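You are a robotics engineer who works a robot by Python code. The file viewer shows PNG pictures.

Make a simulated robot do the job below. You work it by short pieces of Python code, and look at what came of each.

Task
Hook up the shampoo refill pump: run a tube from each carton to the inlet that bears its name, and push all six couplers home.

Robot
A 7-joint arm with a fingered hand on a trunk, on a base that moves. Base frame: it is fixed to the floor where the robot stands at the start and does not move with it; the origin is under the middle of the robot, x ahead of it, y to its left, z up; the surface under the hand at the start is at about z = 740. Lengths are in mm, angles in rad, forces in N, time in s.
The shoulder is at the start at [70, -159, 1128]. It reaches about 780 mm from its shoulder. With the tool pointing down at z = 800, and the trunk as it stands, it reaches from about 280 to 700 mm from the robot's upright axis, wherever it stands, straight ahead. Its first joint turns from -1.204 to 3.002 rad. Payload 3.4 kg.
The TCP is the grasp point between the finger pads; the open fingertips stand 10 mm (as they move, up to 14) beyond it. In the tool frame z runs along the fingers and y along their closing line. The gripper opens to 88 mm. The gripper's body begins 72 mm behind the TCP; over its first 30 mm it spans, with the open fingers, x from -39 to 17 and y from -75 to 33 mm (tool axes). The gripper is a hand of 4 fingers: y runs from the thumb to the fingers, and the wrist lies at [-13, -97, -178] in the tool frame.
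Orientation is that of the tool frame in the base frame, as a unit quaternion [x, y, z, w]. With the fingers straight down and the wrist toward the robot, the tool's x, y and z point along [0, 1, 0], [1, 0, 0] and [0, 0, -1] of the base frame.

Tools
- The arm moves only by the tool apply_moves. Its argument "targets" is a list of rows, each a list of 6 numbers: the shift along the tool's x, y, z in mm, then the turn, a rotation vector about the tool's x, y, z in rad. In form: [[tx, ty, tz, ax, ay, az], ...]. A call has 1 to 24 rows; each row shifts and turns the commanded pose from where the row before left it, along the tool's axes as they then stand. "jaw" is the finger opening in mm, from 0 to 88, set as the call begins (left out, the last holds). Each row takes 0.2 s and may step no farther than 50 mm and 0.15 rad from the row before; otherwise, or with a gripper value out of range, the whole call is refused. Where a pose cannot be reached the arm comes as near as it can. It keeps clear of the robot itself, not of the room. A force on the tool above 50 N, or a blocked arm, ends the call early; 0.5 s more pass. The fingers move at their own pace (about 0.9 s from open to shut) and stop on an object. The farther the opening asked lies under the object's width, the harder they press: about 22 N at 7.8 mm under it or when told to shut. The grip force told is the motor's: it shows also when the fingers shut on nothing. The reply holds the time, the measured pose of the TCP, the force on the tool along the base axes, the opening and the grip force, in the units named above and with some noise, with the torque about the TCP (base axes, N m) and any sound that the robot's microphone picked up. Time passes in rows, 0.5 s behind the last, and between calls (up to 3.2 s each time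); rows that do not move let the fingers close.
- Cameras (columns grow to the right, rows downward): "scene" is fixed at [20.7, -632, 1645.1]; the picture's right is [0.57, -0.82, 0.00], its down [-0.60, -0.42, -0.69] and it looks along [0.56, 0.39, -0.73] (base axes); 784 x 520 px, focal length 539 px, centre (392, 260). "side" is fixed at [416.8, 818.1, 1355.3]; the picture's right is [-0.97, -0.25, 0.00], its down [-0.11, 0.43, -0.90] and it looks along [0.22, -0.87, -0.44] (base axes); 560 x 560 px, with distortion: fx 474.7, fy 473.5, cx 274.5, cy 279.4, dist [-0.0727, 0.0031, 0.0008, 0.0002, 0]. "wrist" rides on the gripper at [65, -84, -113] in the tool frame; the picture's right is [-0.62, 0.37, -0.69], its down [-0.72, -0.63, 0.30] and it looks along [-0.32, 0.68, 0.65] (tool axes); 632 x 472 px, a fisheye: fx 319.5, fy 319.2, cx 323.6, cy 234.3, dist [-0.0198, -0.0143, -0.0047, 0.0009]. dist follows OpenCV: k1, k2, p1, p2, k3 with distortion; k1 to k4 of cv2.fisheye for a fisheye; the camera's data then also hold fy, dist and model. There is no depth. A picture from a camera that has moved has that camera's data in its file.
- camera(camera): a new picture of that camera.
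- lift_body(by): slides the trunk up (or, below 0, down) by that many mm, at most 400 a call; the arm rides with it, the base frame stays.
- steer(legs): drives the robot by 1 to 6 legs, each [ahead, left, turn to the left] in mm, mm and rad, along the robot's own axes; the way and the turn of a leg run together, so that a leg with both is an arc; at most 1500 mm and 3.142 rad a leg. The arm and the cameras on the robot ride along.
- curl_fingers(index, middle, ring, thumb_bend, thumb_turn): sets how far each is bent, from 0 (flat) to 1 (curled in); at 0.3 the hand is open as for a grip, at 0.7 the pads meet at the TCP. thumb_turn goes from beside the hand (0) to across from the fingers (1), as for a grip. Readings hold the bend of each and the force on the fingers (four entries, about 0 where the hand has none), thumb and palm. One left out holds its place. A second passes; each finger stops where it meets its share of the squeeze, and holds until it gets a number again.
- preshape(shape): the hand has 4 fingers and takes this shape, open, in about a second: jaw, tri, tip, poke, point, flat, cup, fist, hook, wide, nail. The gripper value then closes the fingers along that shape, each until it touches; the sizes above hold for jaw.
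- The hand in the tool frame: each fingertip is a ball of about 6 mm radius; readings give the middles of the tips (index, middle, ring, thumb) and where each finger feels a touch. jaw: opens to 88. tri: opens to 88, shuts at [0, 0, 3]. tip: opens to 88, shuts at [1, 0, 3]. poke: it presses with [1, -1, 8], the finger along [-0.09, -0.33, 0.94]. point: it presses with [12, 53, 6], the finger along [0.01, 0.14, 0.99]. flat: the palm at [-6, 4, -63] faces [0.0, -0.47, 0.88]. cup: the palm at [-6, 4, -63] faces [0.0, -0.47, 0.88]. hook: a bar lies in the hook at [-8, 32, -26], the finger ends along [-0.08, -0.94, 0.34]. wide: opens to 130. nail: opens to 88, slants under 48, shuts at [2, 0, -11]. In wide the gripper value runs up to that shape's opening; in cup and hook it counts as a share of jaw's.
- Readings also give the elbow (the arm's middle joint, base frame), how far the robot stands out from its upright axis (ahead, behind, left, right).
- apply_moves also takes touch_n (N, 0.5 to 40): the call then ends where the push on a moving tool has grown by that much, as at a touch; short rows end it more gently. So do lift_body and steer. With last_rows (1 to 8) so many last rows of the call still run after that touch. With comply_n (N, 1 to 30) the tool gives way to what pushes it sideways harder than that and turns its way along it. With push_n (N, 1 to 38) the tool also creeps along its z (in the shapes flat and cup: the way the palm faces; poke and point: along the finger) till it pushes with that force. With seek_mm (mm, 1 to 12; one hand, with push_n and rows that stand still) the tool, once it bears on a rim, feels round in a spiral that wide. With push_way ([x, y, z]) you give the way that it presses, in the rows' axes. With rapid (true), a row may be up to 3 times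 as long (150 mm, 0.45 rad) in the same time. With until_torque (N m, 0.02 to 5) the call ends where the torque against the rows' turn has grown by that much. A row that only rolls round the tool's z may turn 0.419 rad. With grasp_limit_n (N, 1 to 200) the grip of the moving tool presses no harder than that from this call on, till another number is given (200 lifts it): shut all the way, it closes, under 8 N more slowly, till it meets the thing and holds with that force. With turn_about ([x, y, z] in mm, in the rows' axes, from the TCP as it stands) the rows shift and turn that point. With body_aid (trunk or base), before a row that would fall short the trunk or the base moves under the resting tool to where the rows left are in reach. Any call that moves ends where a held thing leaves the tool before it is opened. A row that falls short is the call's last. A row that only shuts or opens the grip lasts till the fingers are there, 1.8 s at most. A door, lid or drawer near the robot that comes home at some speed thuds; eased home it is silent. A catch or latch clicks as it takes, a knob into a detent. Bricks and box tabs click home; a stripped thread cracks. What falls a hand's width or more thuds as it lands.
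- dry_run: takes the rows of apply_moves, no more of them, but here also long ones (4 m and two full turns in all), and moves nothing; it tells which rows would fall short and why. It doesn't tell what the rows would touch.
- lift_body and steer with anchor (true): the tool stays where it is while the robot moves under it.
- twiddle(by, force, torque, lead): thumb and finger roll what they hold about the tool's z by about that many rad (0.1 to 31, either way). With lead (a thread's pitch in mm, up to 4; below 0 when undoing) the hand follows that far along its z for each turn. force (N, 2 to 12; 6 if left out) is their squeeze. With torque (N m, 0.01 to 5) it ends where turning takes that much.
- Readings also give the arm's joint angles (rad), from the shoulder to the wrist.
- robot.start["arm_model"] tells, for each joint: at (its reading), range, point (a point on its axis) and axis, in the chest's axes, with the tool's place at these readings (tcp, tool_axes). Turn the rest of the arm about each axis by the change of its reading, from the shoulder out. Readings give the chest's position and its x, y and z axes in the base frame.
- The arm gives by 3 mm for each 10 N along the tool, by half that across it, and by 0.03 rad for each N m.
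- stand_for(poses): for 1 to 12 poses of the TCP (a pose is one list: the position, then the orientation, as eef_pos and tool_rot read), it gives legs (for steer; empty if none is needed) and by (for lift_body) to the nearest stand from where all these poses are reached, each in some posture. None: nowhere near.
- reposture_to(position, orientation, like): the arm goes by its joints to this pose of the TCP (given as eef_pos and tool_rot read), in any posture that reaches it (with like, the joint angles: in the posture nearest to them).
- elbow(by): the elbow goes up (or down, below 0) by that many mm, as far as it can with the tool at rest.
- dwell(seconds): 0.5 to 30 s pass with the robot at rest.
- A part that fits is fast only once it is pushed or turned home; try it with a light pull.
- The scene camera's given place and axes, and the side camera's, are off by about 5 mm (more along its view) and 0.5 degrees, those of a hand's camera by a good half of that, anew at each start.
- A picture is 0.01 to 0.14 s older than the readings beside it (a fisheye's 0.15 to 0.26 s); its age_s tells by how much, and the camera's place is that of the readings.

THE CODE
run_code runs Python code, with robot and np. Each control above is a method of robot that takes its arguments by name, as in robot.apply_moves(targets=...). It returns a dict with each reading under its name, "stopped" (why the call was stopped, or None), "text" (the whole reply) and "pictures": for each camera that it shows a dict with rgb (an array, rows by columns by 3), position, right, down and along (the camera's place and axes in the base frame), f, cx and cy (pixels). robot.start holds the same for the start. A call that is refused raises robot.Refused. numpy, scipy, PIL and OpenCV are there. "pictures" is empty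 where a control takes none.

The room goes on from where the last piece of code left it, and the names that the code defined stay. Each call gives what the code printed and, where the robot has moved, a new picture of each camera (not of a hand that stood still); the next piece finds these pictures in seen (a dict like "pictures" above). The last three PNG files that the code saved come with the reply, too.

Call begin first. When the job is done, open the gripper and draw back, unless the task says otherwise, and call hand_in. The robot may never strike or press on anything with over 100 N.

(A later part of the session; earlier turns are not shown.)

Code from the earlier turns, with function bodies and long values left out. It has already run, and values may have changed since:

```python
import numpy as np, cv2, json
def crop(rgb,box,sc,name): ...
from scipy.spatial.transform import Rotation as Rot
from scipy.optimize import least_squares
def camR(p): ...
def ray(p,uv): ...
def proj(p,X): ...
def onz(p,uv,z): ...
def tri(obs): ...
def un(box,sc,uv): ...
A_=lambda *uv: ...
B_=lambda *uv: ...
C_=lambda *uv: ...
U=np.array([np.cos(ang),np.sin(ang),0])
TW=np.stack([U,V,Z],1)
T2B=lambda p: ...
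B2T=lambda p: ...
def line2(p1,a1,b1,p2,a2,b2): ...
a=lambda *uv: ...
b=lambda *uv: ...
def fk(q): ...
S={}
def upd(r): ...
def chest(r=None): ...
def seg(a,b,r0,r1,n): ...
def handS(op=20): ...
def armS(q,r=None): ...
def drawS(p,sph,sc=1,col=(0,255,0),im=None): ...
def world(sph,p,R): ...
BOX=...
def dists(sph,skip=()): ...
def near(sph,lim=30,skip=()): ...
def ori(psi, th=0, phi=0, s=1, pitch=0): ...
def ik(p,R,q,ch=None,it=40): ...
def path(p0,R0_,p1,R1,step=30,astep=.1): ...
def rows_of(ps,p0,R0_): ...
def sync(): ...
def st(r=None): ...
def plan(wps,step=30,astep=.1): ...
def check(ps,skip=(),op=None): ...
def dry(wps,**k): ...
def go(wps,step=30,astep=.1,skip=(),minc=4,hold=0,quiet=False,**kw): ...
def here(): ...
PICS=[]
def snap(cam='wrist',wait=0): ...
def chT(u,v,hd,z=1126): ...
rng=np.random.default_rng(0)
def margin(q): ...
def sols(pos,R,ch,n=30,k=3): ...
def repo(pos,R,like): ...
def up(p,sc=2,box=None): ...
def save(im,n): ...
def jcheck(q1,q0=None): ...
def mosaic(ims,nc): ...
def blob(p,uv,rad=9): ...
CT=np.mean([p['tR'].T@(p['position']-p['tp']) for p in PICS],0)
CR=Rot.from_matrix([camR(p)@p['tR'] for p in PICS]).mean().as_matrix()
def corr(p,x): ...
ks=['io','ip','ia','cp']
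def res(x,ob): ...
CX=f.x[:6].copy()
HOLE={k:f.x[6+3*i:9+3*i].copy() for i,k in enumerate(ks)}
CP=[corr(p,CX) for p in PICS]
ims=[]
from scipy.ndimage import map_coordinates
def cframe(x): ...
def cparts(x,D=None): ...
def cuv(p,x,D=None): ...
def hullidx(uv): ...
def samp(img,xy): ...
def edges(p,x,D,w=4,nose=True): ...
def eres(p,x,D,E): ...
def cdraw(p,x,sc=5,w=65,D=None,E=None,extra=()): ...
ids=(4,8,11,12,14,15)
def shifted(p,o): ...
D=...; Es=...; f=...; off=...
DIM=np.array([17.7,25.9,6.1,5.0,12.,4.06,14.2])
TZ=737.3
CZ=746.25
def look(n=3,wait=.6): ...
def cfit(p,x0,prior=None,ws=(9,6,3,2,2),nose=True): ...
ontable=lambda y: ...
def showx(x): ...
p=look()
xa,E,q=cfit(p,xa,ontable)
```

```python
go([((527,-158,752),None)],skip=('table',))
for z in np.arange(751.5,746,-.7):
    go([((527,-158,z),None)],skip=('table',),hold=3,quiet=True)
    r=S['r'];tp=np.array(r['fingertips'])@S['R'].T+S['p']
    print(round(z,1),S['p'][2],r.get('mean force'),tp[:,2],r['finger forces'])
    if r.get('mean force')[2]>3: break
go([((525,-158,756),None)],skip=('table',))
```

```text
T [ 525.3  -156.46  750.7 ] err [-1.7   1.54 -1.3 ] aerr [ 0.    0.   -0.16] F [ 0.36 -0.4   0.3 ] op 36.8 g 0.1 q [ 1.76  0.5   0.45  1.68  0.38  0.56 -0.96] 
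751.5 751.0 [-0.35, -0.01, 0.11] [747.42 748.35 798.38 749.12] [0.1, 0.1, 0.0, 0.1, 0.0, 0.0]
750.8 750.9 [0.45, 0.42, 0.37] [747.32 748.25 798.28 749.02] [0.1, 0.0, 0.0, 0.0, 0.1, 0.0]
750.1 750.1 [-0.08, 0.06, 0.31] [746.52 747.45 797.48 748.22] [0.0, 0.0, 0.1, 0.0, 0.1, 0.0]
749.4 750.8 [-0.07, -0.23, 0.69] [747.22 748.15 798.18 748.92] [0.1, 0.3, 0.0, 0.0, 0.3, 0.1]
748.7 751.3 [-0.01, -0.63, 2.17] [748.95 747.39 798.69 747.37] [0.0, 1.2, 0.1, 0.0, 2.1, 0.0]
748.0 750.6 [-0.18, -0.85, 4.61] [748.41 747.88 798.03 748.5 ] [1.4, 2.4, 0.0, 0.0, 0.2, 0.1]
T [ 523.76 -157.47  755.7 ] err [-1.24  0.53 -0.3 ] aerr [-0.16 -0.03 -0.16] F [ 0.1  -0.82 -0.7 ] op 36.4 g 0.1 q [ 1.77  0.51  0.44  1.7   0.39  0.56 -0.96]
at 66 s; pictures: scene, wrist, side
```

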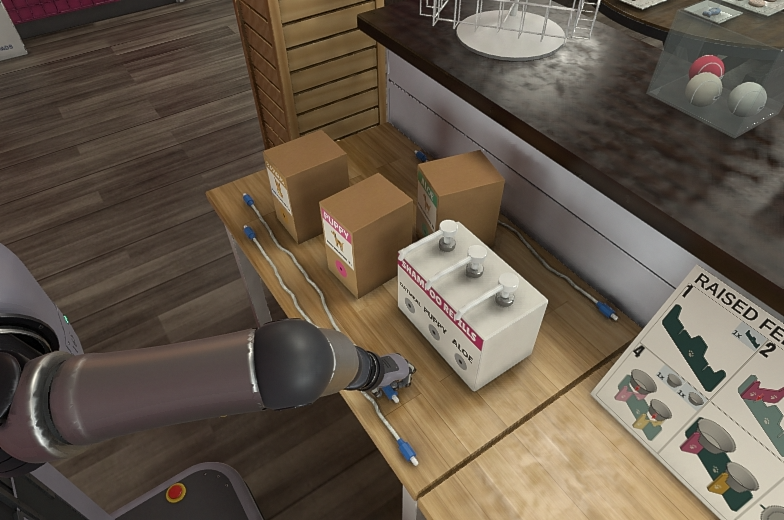

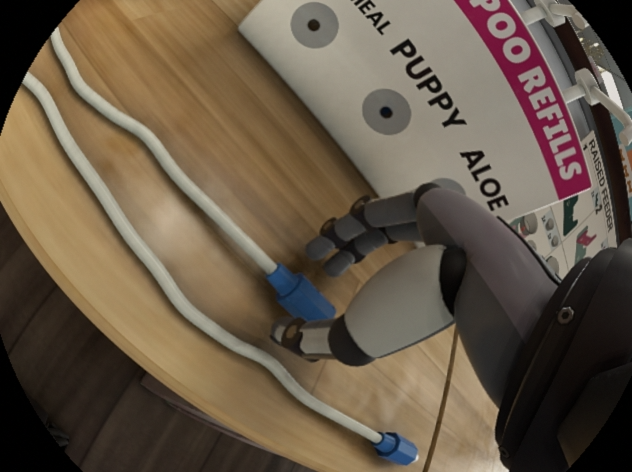

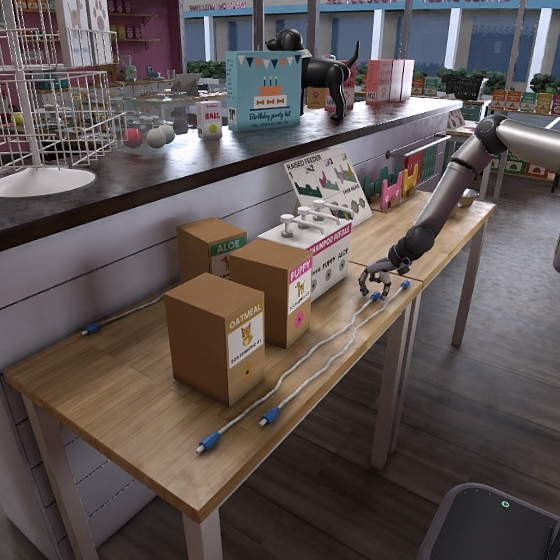

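```python
go([((525,-158,830),None)],skip=('table',))
i1=len(PICS)
for pos,R in [((580,-130,860),ori(-30,60,0,-1)),((590,-130,880),ori(0,80,0,-1)),((570,-130,880),ori(-90,30,-20,-1)),((560,-130,860),ori(90,10,-30)),((570,-130,840),ori(45,45)),((590,-130,820),ori(10,80)),((580,-160,800),ori(20,60,30)),((560,-130,820),ori(70,10,20)),((550,-130,800),ori(90,0))]:
    if not go([(pos,R)]): break
    look()
save(mosaic([p['rgb'] for p in PICS[i1:]],3),'a');print(i1)
```

```text
T [ 524.56 -157.06  830.  ] err [-0.44  0.94  0.  ] aerr [-0.16 -0.03 -0.16] F [-0.37  1.25  0.7 ] op 36.8 g 0.0 q [ 2.06  0.48  0.34  1.87  0.56  0.52 -1.02] 
T [ 578.98 -128.26  860.  ] err [-1.02  1.74  0.  ] aerr [-0.17  0.12 -0.02] F [ 0.29 -0.21  0.  ] op 36.8 g 0.2 q [ 1.98  0.13  0.16  1.86 -0.17  1.   -1.44] 
T [ 588.16 -129.05  879.9 ] err [-1.84  0.95 -0.1 ] aerr [-0.    0.39  0.11] F [-0.64  0.29  0.9 ] op 36.8 g 0.1 q [ 1.86  0.21 -0.03  1.7  -0.89  1.3  -1.36] 
T [ 568.87 -129.53  879.8 ] err [-1.13  0.47 -0.2 ] aerr [-0.06  0.12 -0.19] F [-0.86 -0.54 -0.1 ] op 36.8 g 0.1 q [ 1.81  0.37  0.72  1.79  0.55  1.36 -1.35] 
T [ 558.6 -128.4  860.2] err [-1.4  1.6  0.2] aerr [-0.32  0.37  0.16] F [-0.01  0.32 -0.6 ] op 36.8 g 0.1 q [ 1.7   0.83  0.72  1.93 -0.28  0.88 -0.78] 
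T [ 568.71 -129.38  839.  ] err [-1.29  0.62 -1.  ] aerr [ 0.1   0.12 -0.15] F [ 0.33 -0.3   0.1 ] op 36.8 g 0.1 q [ 1.49  0.85  1.    1.85  0.09  0.92 -0.22] 
T [ 588.89 -128.45  820.3 ] err [-1.11  1.55  0.3 ] aerr [-0.23  0.05 -0.02] F [-1.28  1.12 -0.4 ] op 36.8 g 0.0 q [ 1.06  0.49  1.19  1.45 -0.29  1.58  0.53] 
T [ 579.21 -159.84  800.5 ] err [-0.79  0.16  0.5 ] aerr [-0.17 -0.26 -0.03] F [ 0.8  -0.13  0.  ] op 36.8 g 0.1 q [1.22 0.88 1.23 1.71 0.13 0.85 0.36] 
T [ 560.   -130.12  819.7 ] err [ 0.   -0.12 -0.3 ] aerr [ 0.    0.33 -0.  ] F [ 0.25 -0.65  0.  ] op 36.8 g 0.0 q [ 1.78  0.55  0.74  1.44  1.59  0.65 -1.78] 
T [ 548.35 -129.84  800.6 ] err [-1.65  0.16  0.6 ] aerr [-0.09  0.07  0.18] F [ 0.55  0.53 -0.4 ] op 36.8 g 0.1 q [ 1.78  0.56  0.64  1.69  0.67  0.62 -1.33] 
17
at 96 s; pictures: scene, wrist, side, a.png
```

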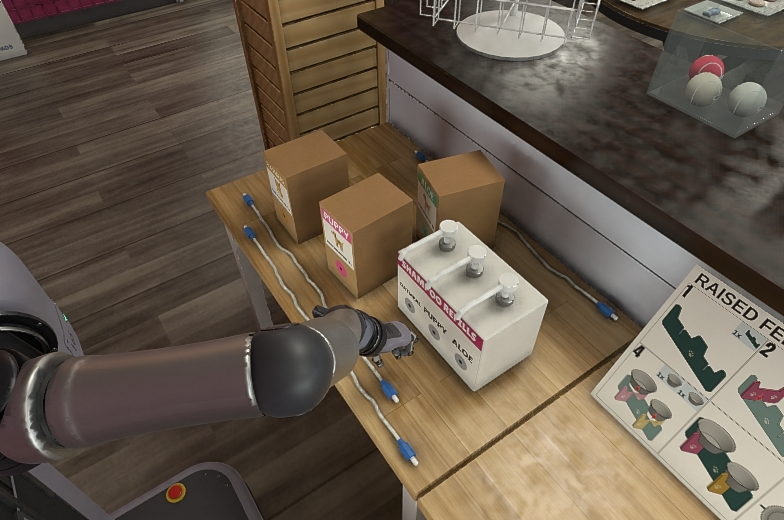

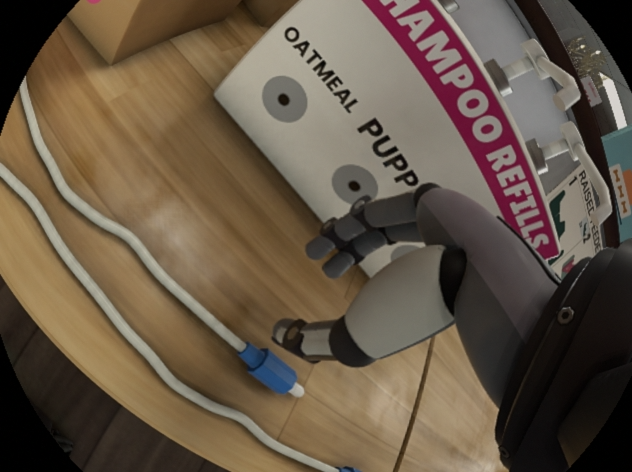

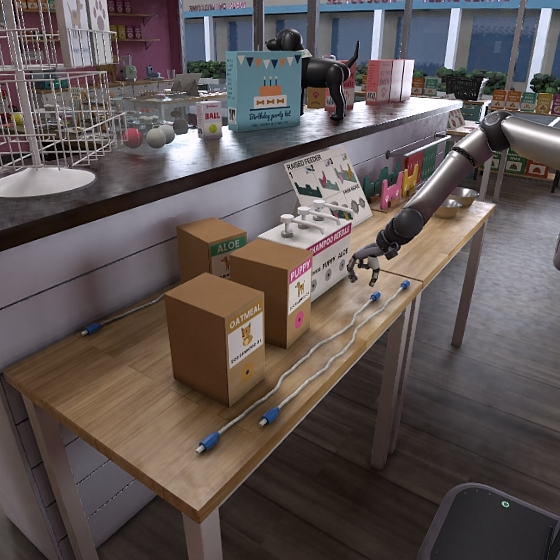

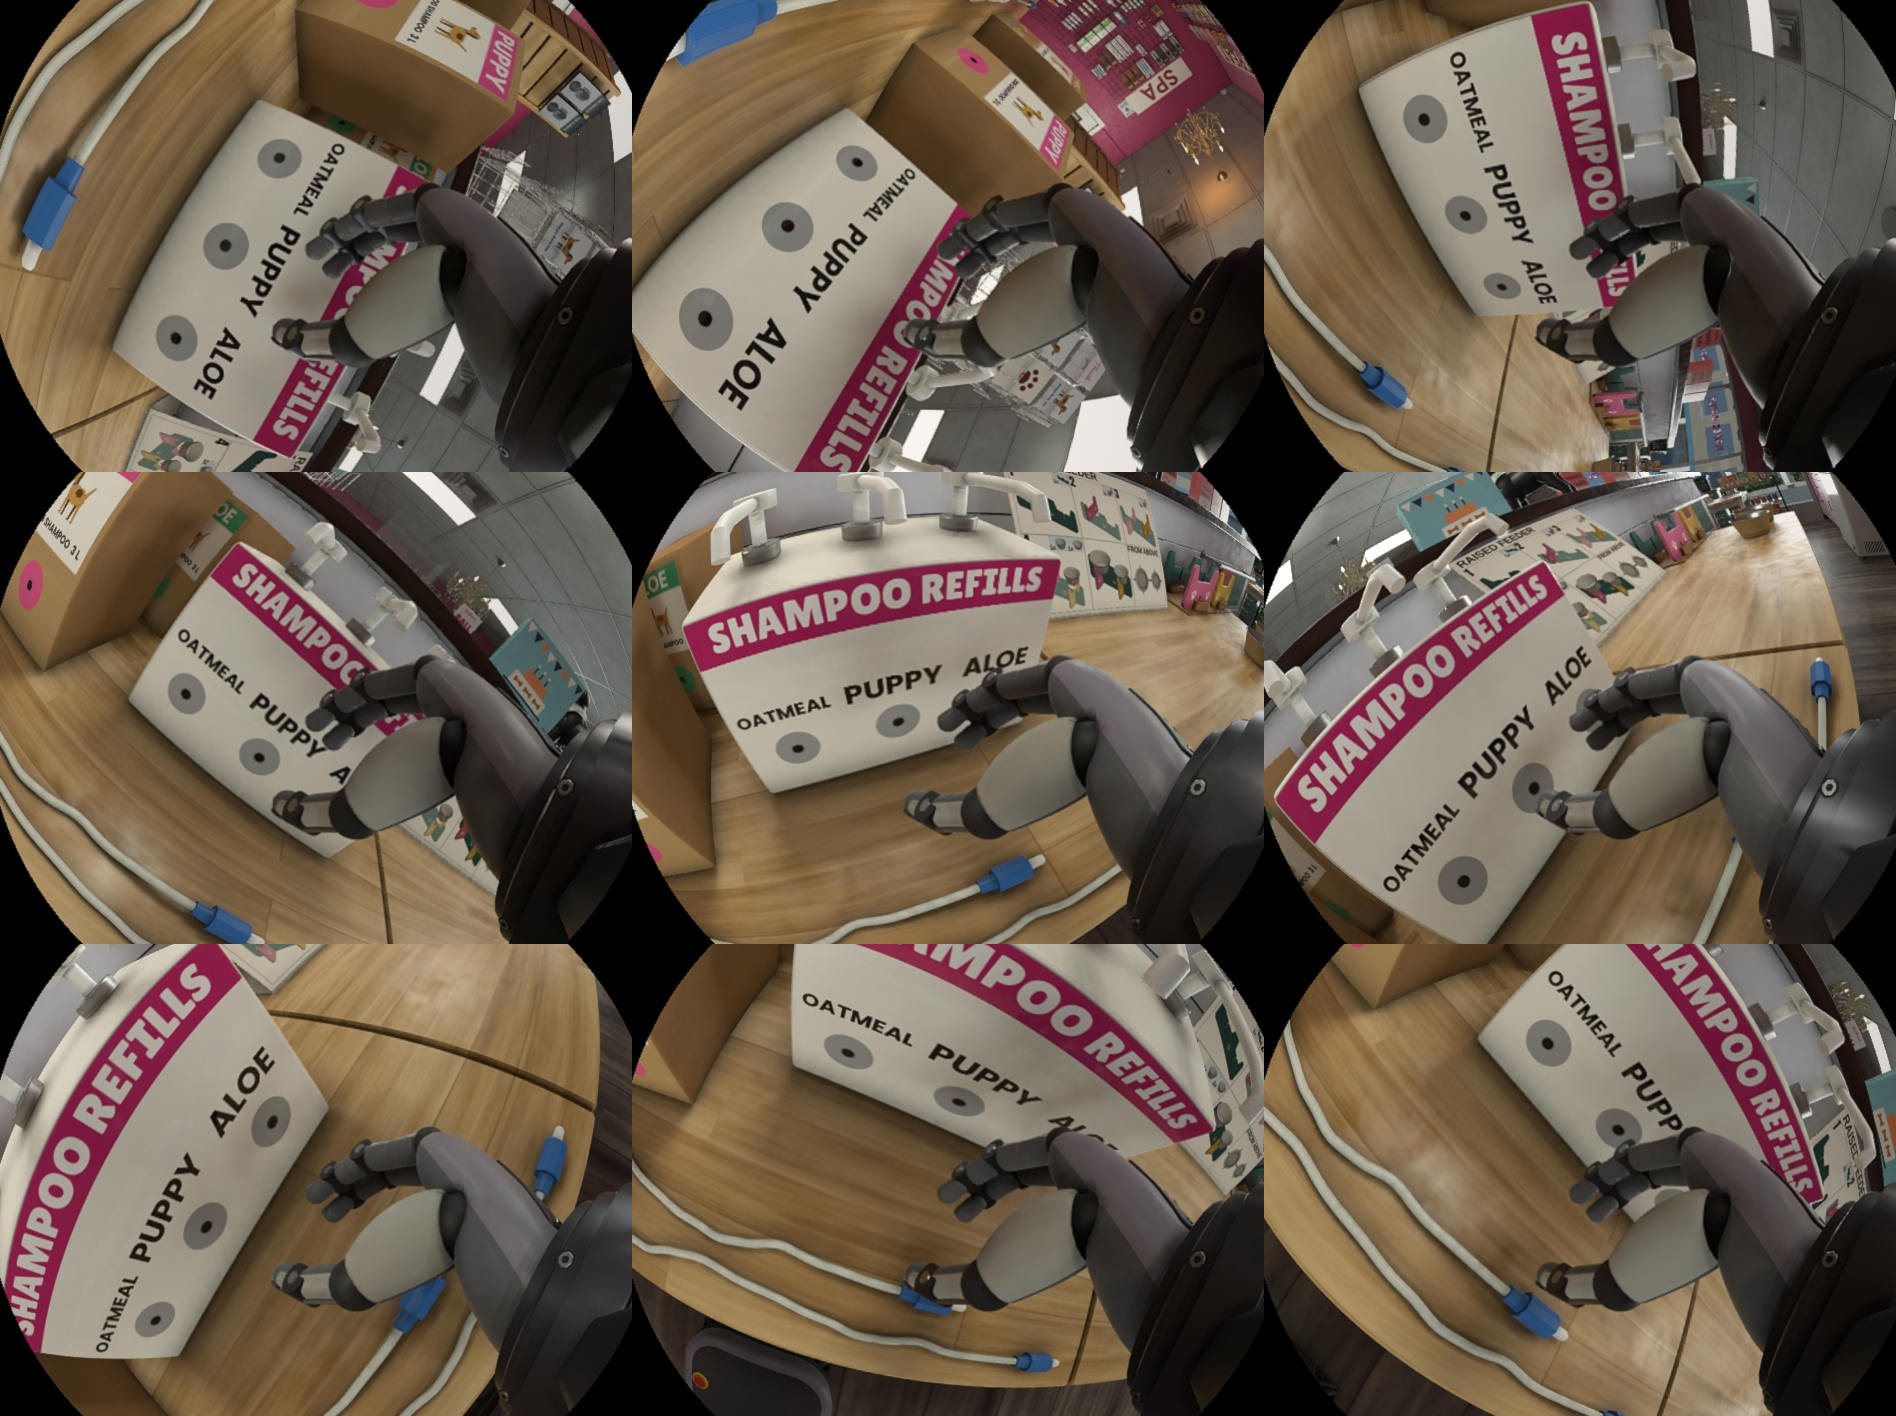

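```python
obs=[]
for p in PICS:
    pc=corr(p,CX)
    for k,h in HOLE.items():
        X=T2B(h);uv=proj(pc,X);d=p['position']-X
        if not(8<uv[0]<624 and 8<uv[1]<464) or -d@U/np.linalg.norm(d)<.25: continue
        b_=blob(p,uv,5)
        if b_ is not None and np.linalg.norm(b_[0]-uv)<5 and (p['id'],k) not in [(14,'ip'),(15,'ip'),(22,'ip'),(25,'ip')]: obs.append((p['id'],k,b_[0],b_[1]))
pid=sorted({o[0] for o in obs})
def res2(x,fl):
    cs={}
    for n,i in enumerate(pid):
        q=corr(PICS[i],x[:6]+x[21+6*n:27+6*n]);q['f']=q['f']*(1+x[18]);q['fy']=q['fy']*(1+x[18]);q['cx']+=x[19];q['cy']+=x[20];cs[i]=q
    e=[(proj(cs[i],T2B(x[6+3*ks.index(k):9+3*ks.index(k)]))-uv)/.25 for i,k,uv,_ in obs]
    pr=[x[21+6*n:27+6*n]/np.r_[[.5]*3,[.0012]*3]*(1.6 if i>=16 else 1) for n,i in enumerate(pid)]
    return np.concatenate(e+pr+[x[:3]/5,x[3:6]/.006,x[18:21]/np.array([.005,2,2])*fl])
for fl in (100,1):
    x0=np.r_[CX,np.concatenate([HOLE[k] for k in ks]),np.zeros(3+6*len(pid))]
    f=least_squares(res2,x0,args=(fl,),loss='soft_l1',x_scale='jac');sd=np.sqrt(np.diag(np.linalg.inv(f.jac.T@f.jac)))
    print(f.x[:3],sd[:3],np.degrees(f.x[3:6]),np.degrees(sd[3:6]),f.x[18:21]*[100,1,1]);print(f.x[6:18].reshape(-1,3),sd[6:9],2*f.cost,len(obs))
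    if fl==100: fA=f
print(f.x[21:].reshape(-1,6)[:,:3].std(0))
print('tool frame shift',CR.T@fA.x[:3])
im=drawS(corr(PICS[-1],fA.x[:6]),world(np.c_[PICS[-1]['tips'],[6]*4],PICS[-1]['tp'],PICS[-1]['tR']),6)
im=drawS(PICS[-1],world(np.c_[PICS[-1]['tips'],[6]*4],PICS[-1]['tp'],PICS[-1]['tR']),6,(255,0,0),im)
save(im[1300:2300,1500:2400],'a')
```

```text
[-1.84  0.08 -1.32] [0.35 0.35 0.42] [ 0.21 -0.17 -0.27] [0.08 0.07 0.09] [-0.  0.  0.]
[[ 649.45  -46.03  790.26]
 [ 649.43 -125.68  790.07]
 [ 649.54 -205.5   789.74]
 [ 588.01  118.55  790.36]] [0.37 0.26 0.32] 122.49205046419827 67
[-1.7   0.14 -1.4 ] [0.4  0.35 0.62] [ 0.4  -0.25 -0.25] [0.23 0.15 0.09] [0.02 0.62 1.1 ]
[[ 649.45  -46.01  790.26]
 [ 649.38 -125.68  790.1 ]
 [ 649.49 -205.49  789.78]
 [ 588.22  119.1   790.18]] [0.38 0.26 0.32] 121.39673769653189 67
[0.45 0.52 0.29]
tool frame shift [ 1.51 -1.63  0.43]
at 96 s; pictures: a.png
```

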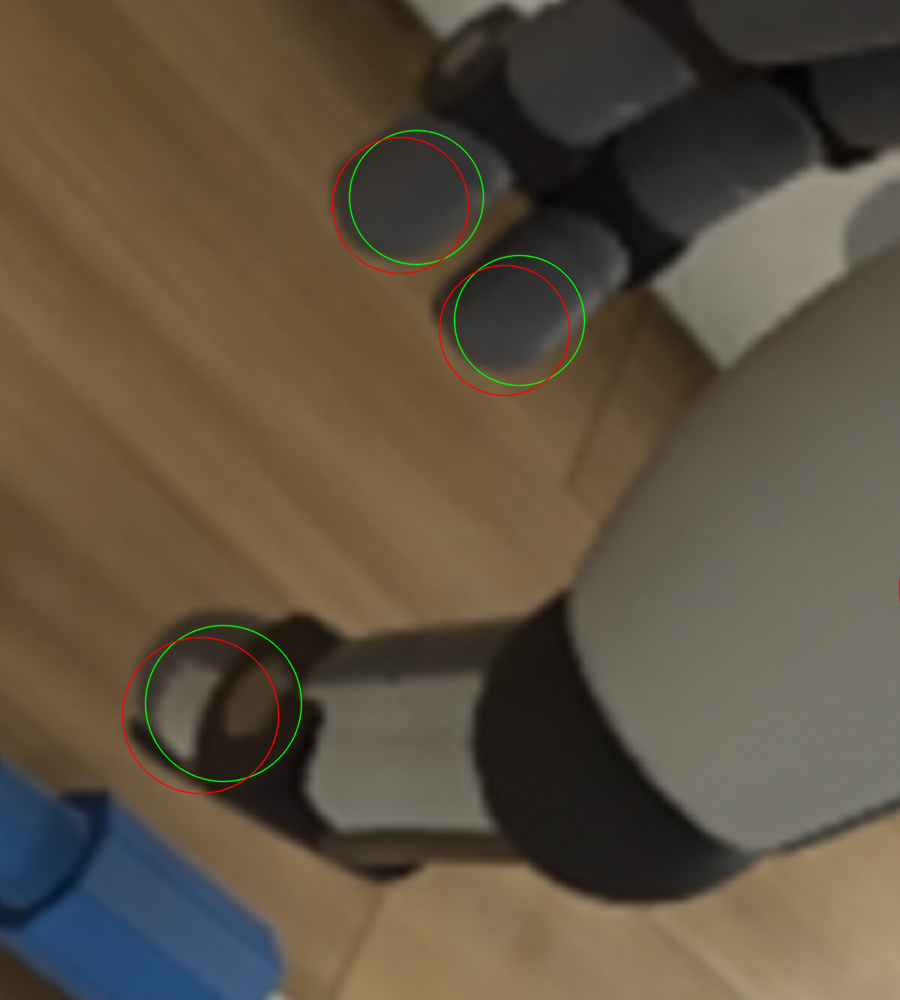

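```python
CX=fA.x[:6].copy();HOLE={k:fA.x[6+3*i:9+3*i].copy() for i,k in enumerate(ks)}
ids=(4,8,11,12,14,15,16,17,20,21,25)
CP=[corr(p,CX) for p in PICS];off=np.zeros((len(ids),2));D=DIM.copy()
for w in (7,3,2):
    Es=[edges(shifted(CP[i],off[n]),xa,D,w) for n,i in enumerate(ids)]
    def rr(y): return np.concatenate([eres(shifted(CP[i],y[13+2*n:15+2*n]),y[:6],y[6:13],Es[n]) for n,i in enumerate(ids)]+[y[13:]*.4,(y[10:11]-12)*20])
    f=least_squares(rr,np.r_[xa,D,off.ravel()],loss='soft_l1',f_scale=.5);xa,D,off=f.x[:6],f.x[6:13],f.x[13:].reshape(-1,2)
print(showx(xa),D,off.T)
TZ=740;BOX['table'][6]=TZ;BOX['table2'][6]=TZ
```

```text
[ 522.24 -161.15  747.98  -90.84    0.01   -0.37] [17.58 25.91  6.04  4.99 12.01  4.06 14.21] [[-0.88  0.54 -2.27 -0.76 -1.63 -0.29  1.14  1.15  1.19 -1.3  -0.92]
 [ 1.7   0.99  1.67 -0.32 -0.77  1.1  -1.33  0.06  0.22  0.45 -1.65]]
at 96 s; pictures: none, as the robot has not moved
```

```python
CZ=748.2;DIM=D.copy()
def settle(pos,R=None,n=2,skip=('table',),minc=4):
    # bring the measured pose onto the wanted one
    for _ in range(n):
        ms=[];Rs=[]
        for k in range(3):
            upd(robot.dwell(seconds=.5));ms.append(B2T(S['p']));Rs.append(S['R'])
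        e=np.array(pos)-np.mean(ms,0);Rm=Rot.from_matrix(Rs).mean().as_matrix()
        dR=np.eye(3) if R is None else R@Rm.T
        if np.linalg.norm(e)<.6 and Rot.from_matrix(dR).magnitude()<.006: break
        go([(here()+e,dR@S['cR'])],skip=skip,quiet=True,minc=minc)
    return e
def grip(j,n=5,**kw):
    r=upd(robot.apply_moves(targets=[[0]*6]*n,jaw=j,**kw));st();print('  tips',r['fingertips'],r['finger forces']);return r
R=ori(-90.8,0,0,-1)
go([((522.5,-160,775),R)],jaw=34);settle((522.5,-160,775),R)
go([(here()+[0,0,-23.3],None)],step=8,skip=('table',))
grip(0,8)
p=look();x1,E,q=cfit(p,xa);print(showx(x1),q);a1=cdraw(p,x1,E=E)
go([(here()+[0,0,40],None)],step=10,skip=('table',));print(S['r']['fingertips'],S['r']['finger forces'])
p=look();x2,E,q=cfit(p,x1+[0,0,40,0,0,0]);print(showx(x2),q)
save(np.hstack([a1,cdraw(p,x2,E=E)]),'a')
```

```text
T [ 519.96 -159.02  774.9 ] err [-2.54  0.98 -0.1 ] aerr [-0.  0. -0.] F [-0.62 -0.34 -0.5 ] op 34.3 g 0.2 q [ 1.73  0.67  0.62  1.75  0.5   0.64 -1.25] 
T [ 523.3  -158.82  750.5 ] err [-1.14  1.54 -0.87] aerr [-0.35  0.1  -0.01] F [ 0.18 -0.47  0.4 ] op 34.3 g 0.0 q [ 1.67  0.66  0.65  1.7   0.47  0.64 -1.24] 
T [ 522.82 -158.68  750.5 ] err [-1.62  1.68 -0.87] aerr [-0.28  0.2  -0.01] F [ 0.01 -0.1  -0.04] op 10.3 g 22.1 q [ 1.67  0.66  0.65  1.71  0.47  0.64 -1.24] ['touch: [[8.2, 7.9, 4.2], [-8.9, 8.0, 2.9], -, [0.1, -9.4, 2.3]]']
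  tips [[7.8, 11.3, 4.2], [-9.4, 11.9, 2.9], [-21.0, -4.1, -54.8], [0.2, -13.9, 1.1]] [11.6, 9.7, 0.0, 0.0, 21.2, 0.0]
[ 523.   -160.9   747.88  -84.56   -5.37    1.45] (23, 0.1)
T [ 521.69 -159.65  792.2 ] err [-2.75  0.71  0.83] aerr [-0.19  0.13 -0.01] F [-0.37 -0.14 -1.7 ] op 11.2 g 22.3 q [ 1.82  0.69  0.6   1.81  0.56  0.65 -1.29] ['touch: [[6.1, 7.5, 2.7], [-8.7, 8.1, 2.8], -, [-0.9, -10.7, 2.2]]']
[[5.7, 10.8, 3.3], [-9.1, 10.3, 2.8], [-21.0, -4.1, -54.8], [-0.2, -12.7, 1.3]] [12.2, 9.0, 0.0, 0.0, 21.4, 0.0]
[ 522.99 -164.23  785.83  -94.48    5.06    1.7 ] (33, 0.56)
at 107 s; pictures: scene, wrist, side, a.png
```

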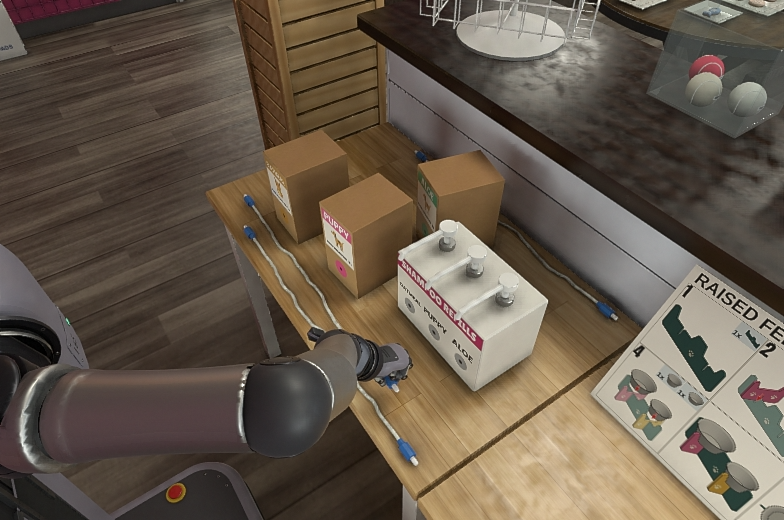

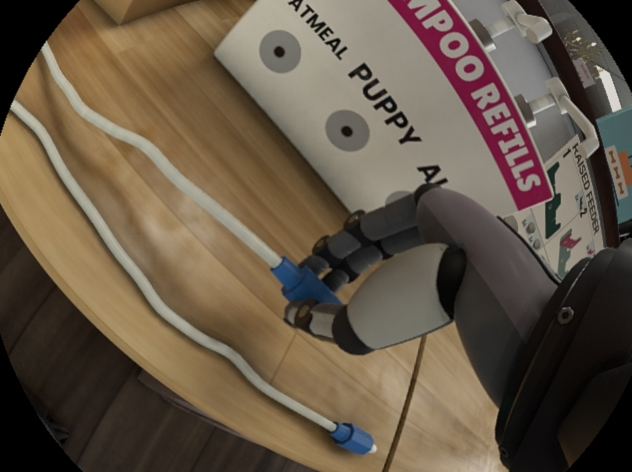

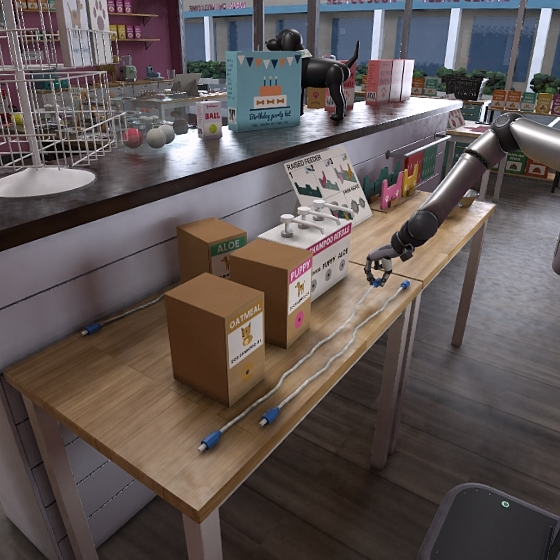

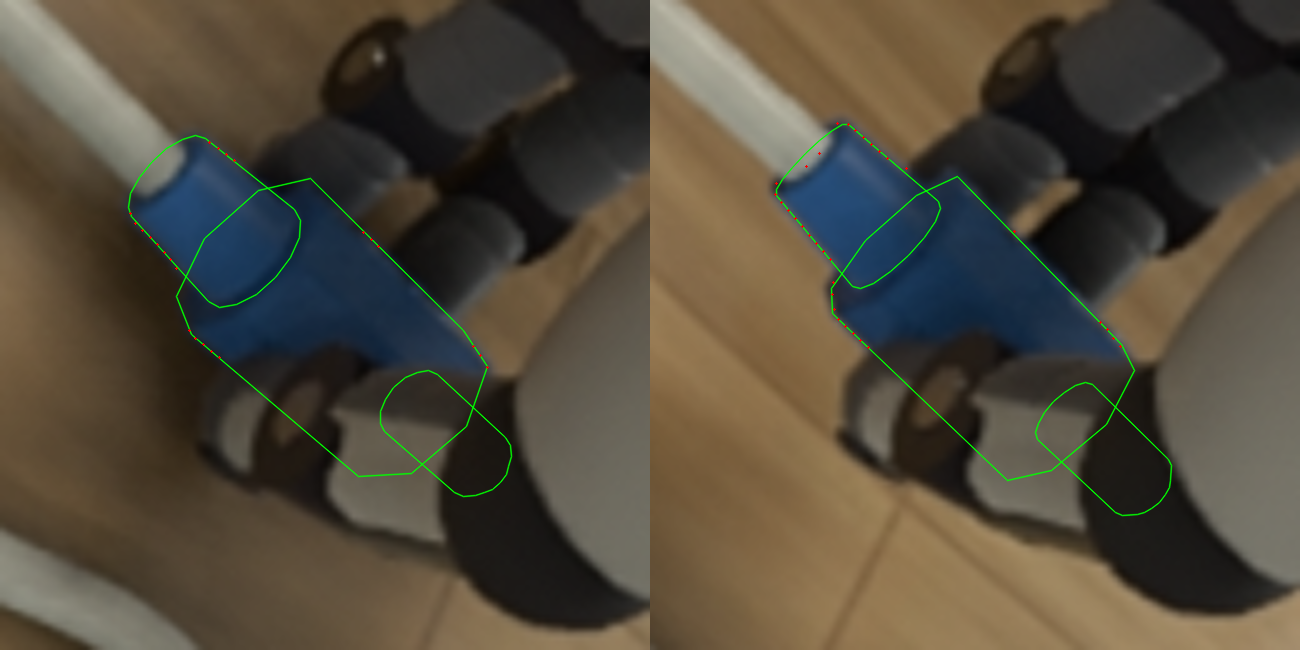

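```python
go([((560,-120,785),ori(-45,0,0,-1)),((580,-90,780),ori(8,0,0,-1))],step=15,astep=.08)
print(S['r']['fingertips'],S['r'].get('torque'))
go([((580,-90,752.5),None)],step=6,skip=('table',),hold=3)
```

```text
Traceback (most recent call last):
  File "code24", line 2, in <module>
    go([((560,-120,785),ori(-45,0,0,-1)),((580,-90,780),ori(8,0,0,-1))],step=15,astep=.08)
    ~~^^^^^^^^^^^^^^^^^^^^^^^^^^^^^^^^^^^^^^^^^^^^^^^^^^^^^^^^^^^^^^^^^^^^^^^^^^^^^^^^^^^^
  File "code6", line 73, in go
    if any(v[0]<minc for v in m.values()): raise Exception('too close %s'%m)
                                           ^^^^^^^^^^^^^^^^^^^^^^^^^^^^^^^^^
Exception: too close {'sp2': (-20.1, 54), 'sp1': (-0.1, 51), 'pump': (12.1, 51)}
at 107 s; pictures: none, as the robot has not moved
```

```python
go([((535,-120,785),ori(-45,0,0,-1)),((550,-90,780),ori(8,0,0,-1))],step=15,astep=.08)
print(S['r']['fingertips'],S['r'].get('torque'))
go([((550,-90,752.5),None)],step=6,skip=('table',),hold=3)
```

```text
T [547.94 -88.49 780.5 ] err [-2.06  1.51  0.5 ] aerr [-0.09  0.33 -0.06] F [-0.68  0.38 -0.3 ] op 9.3 g 22.1 q [ 1.59  0.29  0.52  0.89  0.09 -0.95 -1.98] ['touch: [[6.0, 9.4, 3.9], [-6.1, 7.8, 1.8], -, [0.6, -9.3, 2.4]]']
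[[6.2, 11.6, 3.3], [-7.0, 9.1, 2.2], [-21.0, -4.1, -54.8], [1.9, -12.2, 1.4]] [-0.01, 0.01, 0.0]
T [548.   -90.07 752.7 ] err [-2.   -0.07  0.2 ] aerr [-0.09  0.33 -0.06] F [-0.23  0.14 -0.24] op 9.3 g 21.8 q [ 1.49  0.26  0.54  0.77  0.09 -0.98 -2.  ] ['touch: [[6.5, 9.2, 3.7], [-5.9, 9.0, 2.1], -, [-0.7, -8.8, 1.8]]']
at 114 s; pictures: scene, wrist, side
```

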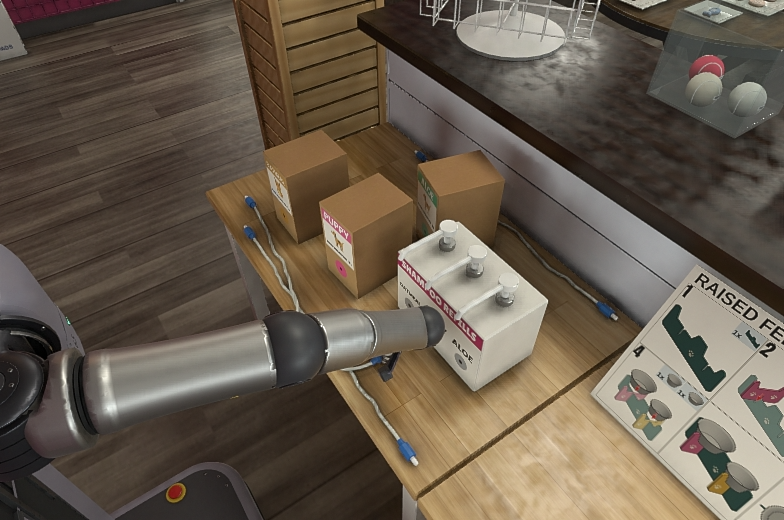

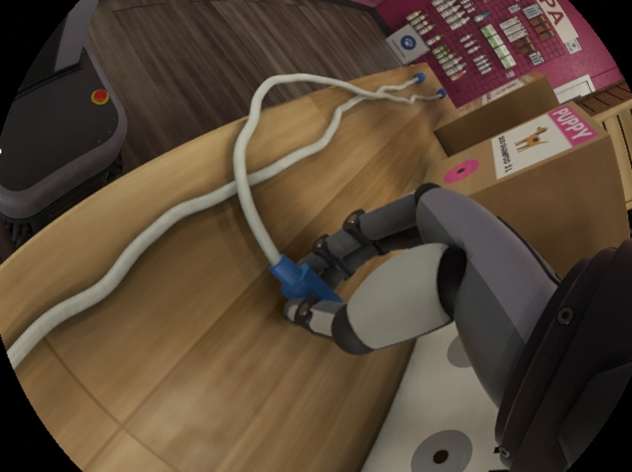

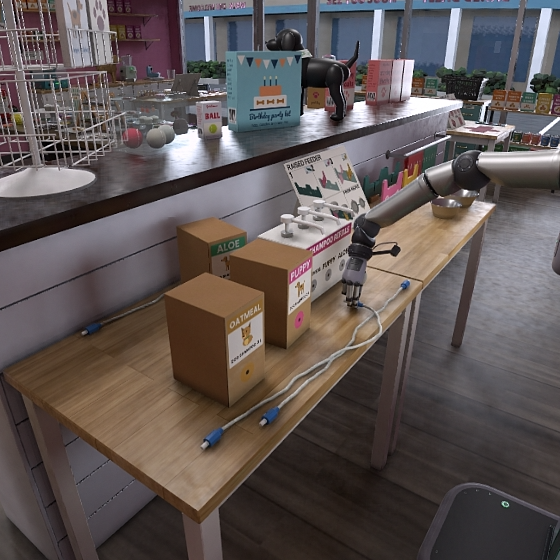

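```python
go([((560,-85,752.5),ori(0,0,0,-1))],step=6,skip=('table',),hold=1)
grip(24,6)
a=look()
grip(40,4)
go([((540,-85,800),None)],step=15,skip=('table',))
save(up(a),'a')
```

```text
T [558.81 -85.   752.6 ] err [-1.19 -0.    0.1 ] aerr [-0.11 -0.02  0.07] F [-0.06 -0.13  0.6 ] op 9.8 g 21.7 q [ 1.51  0.27  0.54  0.81  0.13 -0.87 -1.92] ['touch: [[6.3, 8.8, 2.8], [-7.7, 9.0, 2.0], -, [-1.6, -8.3, 2.2]]']
T [558.69 -85.26 753.  ] err [-1.31 -0.26  0.5 ] aerr [-0.11 -0.02  0.18] F [ 0.21 -0.1   0.08] op 24.4 g 0.0 q [ 1.51  0.27  0.54  0.82  0.13 -0.87 -1.92] 
  tips [[6.9, 17.5, 2.9], [-7.9, 18.4, 4.3], [-20.7, -6.0, -46.8], [0.1, -19.2, 2.9]] [0.0, 0.0, 0.0, 0.0, 0.1, 0.1]
T [558.69 -85.26 753.  ] err [-1.31 -0.26  0.5 ] aerr [-0.11 -0.02  0.18] F [ 0.08 -0.16 -0.23] op 38.8 g 0.1 q [ 1.51  0.27  0.54  0.82  0.13 -0.87 -1.92] 
  tips [[7.8, 25.7, 2.9], [-7.1, 26.3, 4.3], [-20.7, -6.0, -46.8], [0.7, -25.9, 3.4]] [0.1, 0.0, 0.1, 0.0, 0.2, 0.1]
T [538.06 -83.9  800.7 ] err [-1.94  1.1   0.7 ] aerr [-0.11 -0.02  0.18] F [-0.51 -0.62  0.1 ] op 38.8 g 0.1 q [ 1.73  0.36  0.5   1.15  0.1  -0.76 -1.88]
at 124 s; pictures: scene, wrist, side, a.png
```

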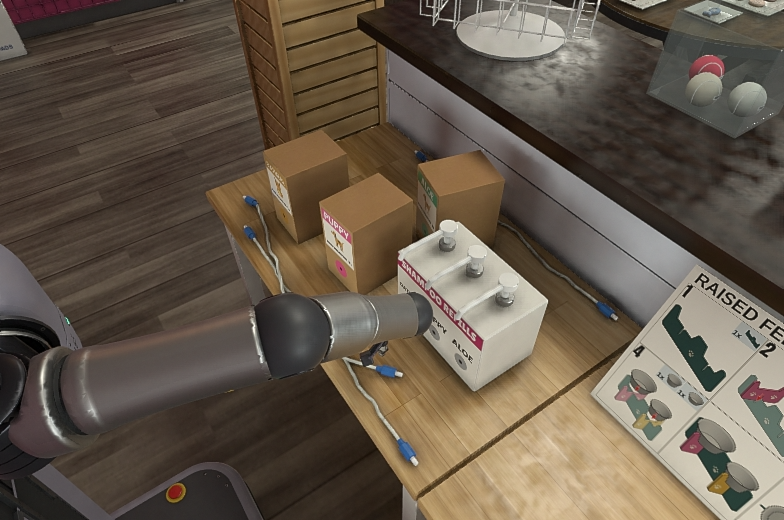

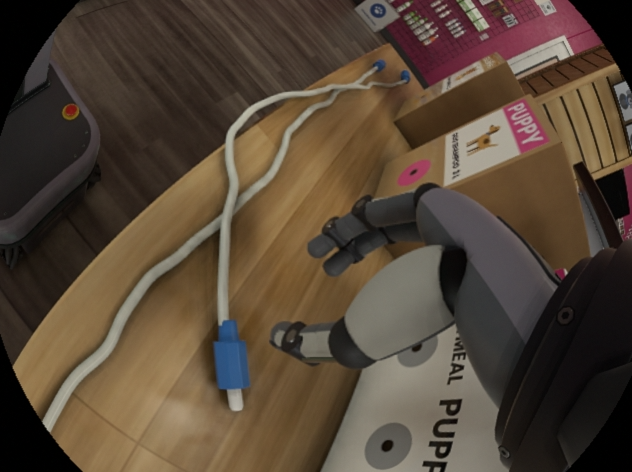

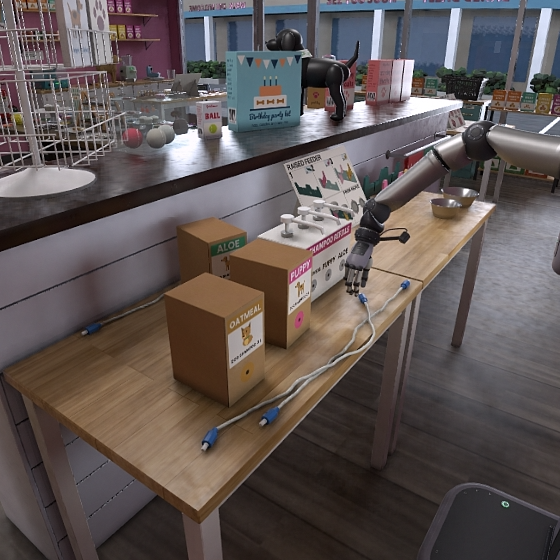

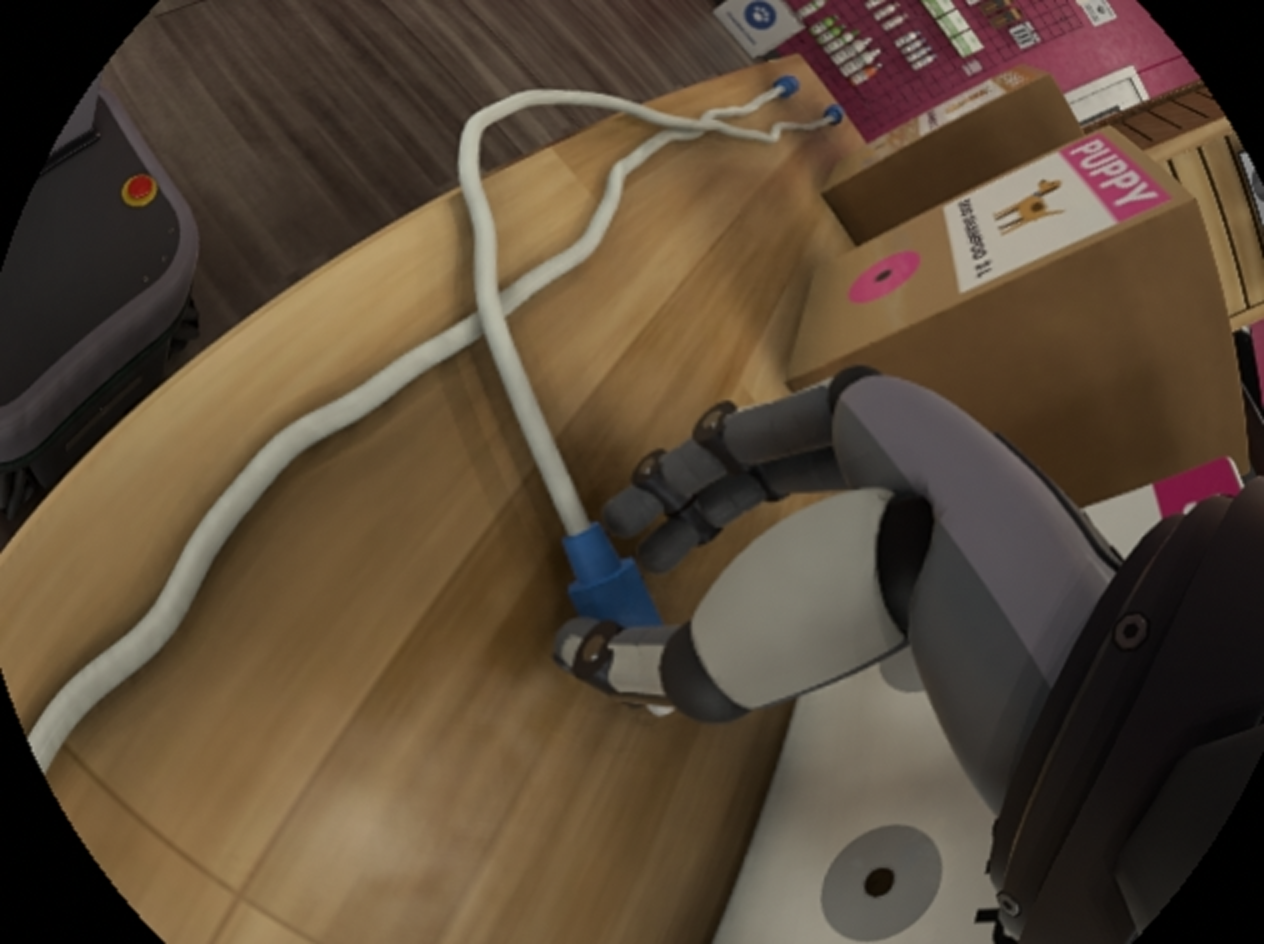

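```python
def bluemask(p):
    g=p['rgb'].astype(float);return (((g[...,2]-g[...,0])/(g.sum(2)+20))>.12)&(g[...,2]>g[...,1]+8)
def findc(p,guess,az=None,z=None,prior=None):
    z=z or CZ;m=bluemask(p).astype(np.uint8);n,lab,stt,cen=cv2.connectedComponentsWithStats(m)
    uv=proj(p,T2B([guess[0],guess[1],z]));c=[i for i in range(1,n) if stt[i,4]>60]
    i=min(c,key=lambda i:np.linalg.norm(cen[i]-uv));yy,xx=np.nonzero(lab==i)
    k=rng.choice(len(xx),min(200,len(xx)),replace=False);W=np.array([B2T(onz(p,(xx[j],yy[j]),z)) for j in k])[:,:2]
    c=W.mean(0);_,_,vt=np.linalg.svd(W-c);a0=np.arctan2(vt[0,1],vt[0,0]);best=None
    cand=[a0,a0+np.pi]
    if az is not None: cand=[a for a in cand if np.cos(a-np.radians(az))>0]+[np.radians(az)]
    for a in cand:
        a=(a+np.pi)%(2*np.pi)-np.pi
        x,E,q=cfit(p,[c[0]+4*np.cos(a),c[1]+4*np.sin(a),z,a,0,0],prior or (lambda y:[(y[2]-z)*2,y[4]*30,y[5]*2]))
        sc=q[0]/(1+q[1])
        if best is None or sc>best[0]: best=(sc,x,E,q)
    print('coupler',showx(best[1]),best[3]);return best[1],best[2]
p=look();xa,E=findc(p,(552,-115),-40);save(cdraw(p,xa,E=E),'a')
az=np.degrees(xa[3]);R=ori(az,30)
print(near(world(handS(34),T2B(xa[:3]+[0,0,4]),R),60))
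for ch in (chT(0,0,0,1170),chT(0,100,-20,1170),chT(50,150,-30,1200),chT(0,150,-20,1200)):
    print([(round(m,2),q) for m,q in sols(xa[:3],R,ch,20,1)],[(round(m,2),q) for m,q in sols((632,-46,790),ori(0,30,18),ch,20,1)])
```

```text
coupler [ 541.49 -129.07  748.48  -52.8    -1.66  -11.91] (104, 0.24)
{'puppy': (18.1, 54), 'pump': (10.4, 56), 'table': (0.5, 9), 'sp0': (20.4, 56), 'sp1': (48.2, 55)}
[] [(np.float64(0.59), array([ 1.22,  0.19,  1.43,  0.98,  0.79,  1.27, -0.28]))]
[] [(np.float64(0.23), array([ 1.13, -0.17,  1.63,  0.55,  0.64,  1.09, -0.68]))]
[] [(np.float64(0.21), array([ 1.25, -0.19,  1.08,  0.71,  1.01,  0.93, -0.52]))]
[] [(np.float64(0.21), array([ 1.14, -0.19,  1.39,  0.33,  0.92,  0.88, -0.77]))]
at 125 s; pictures: scene, wrist, side, a.png
```

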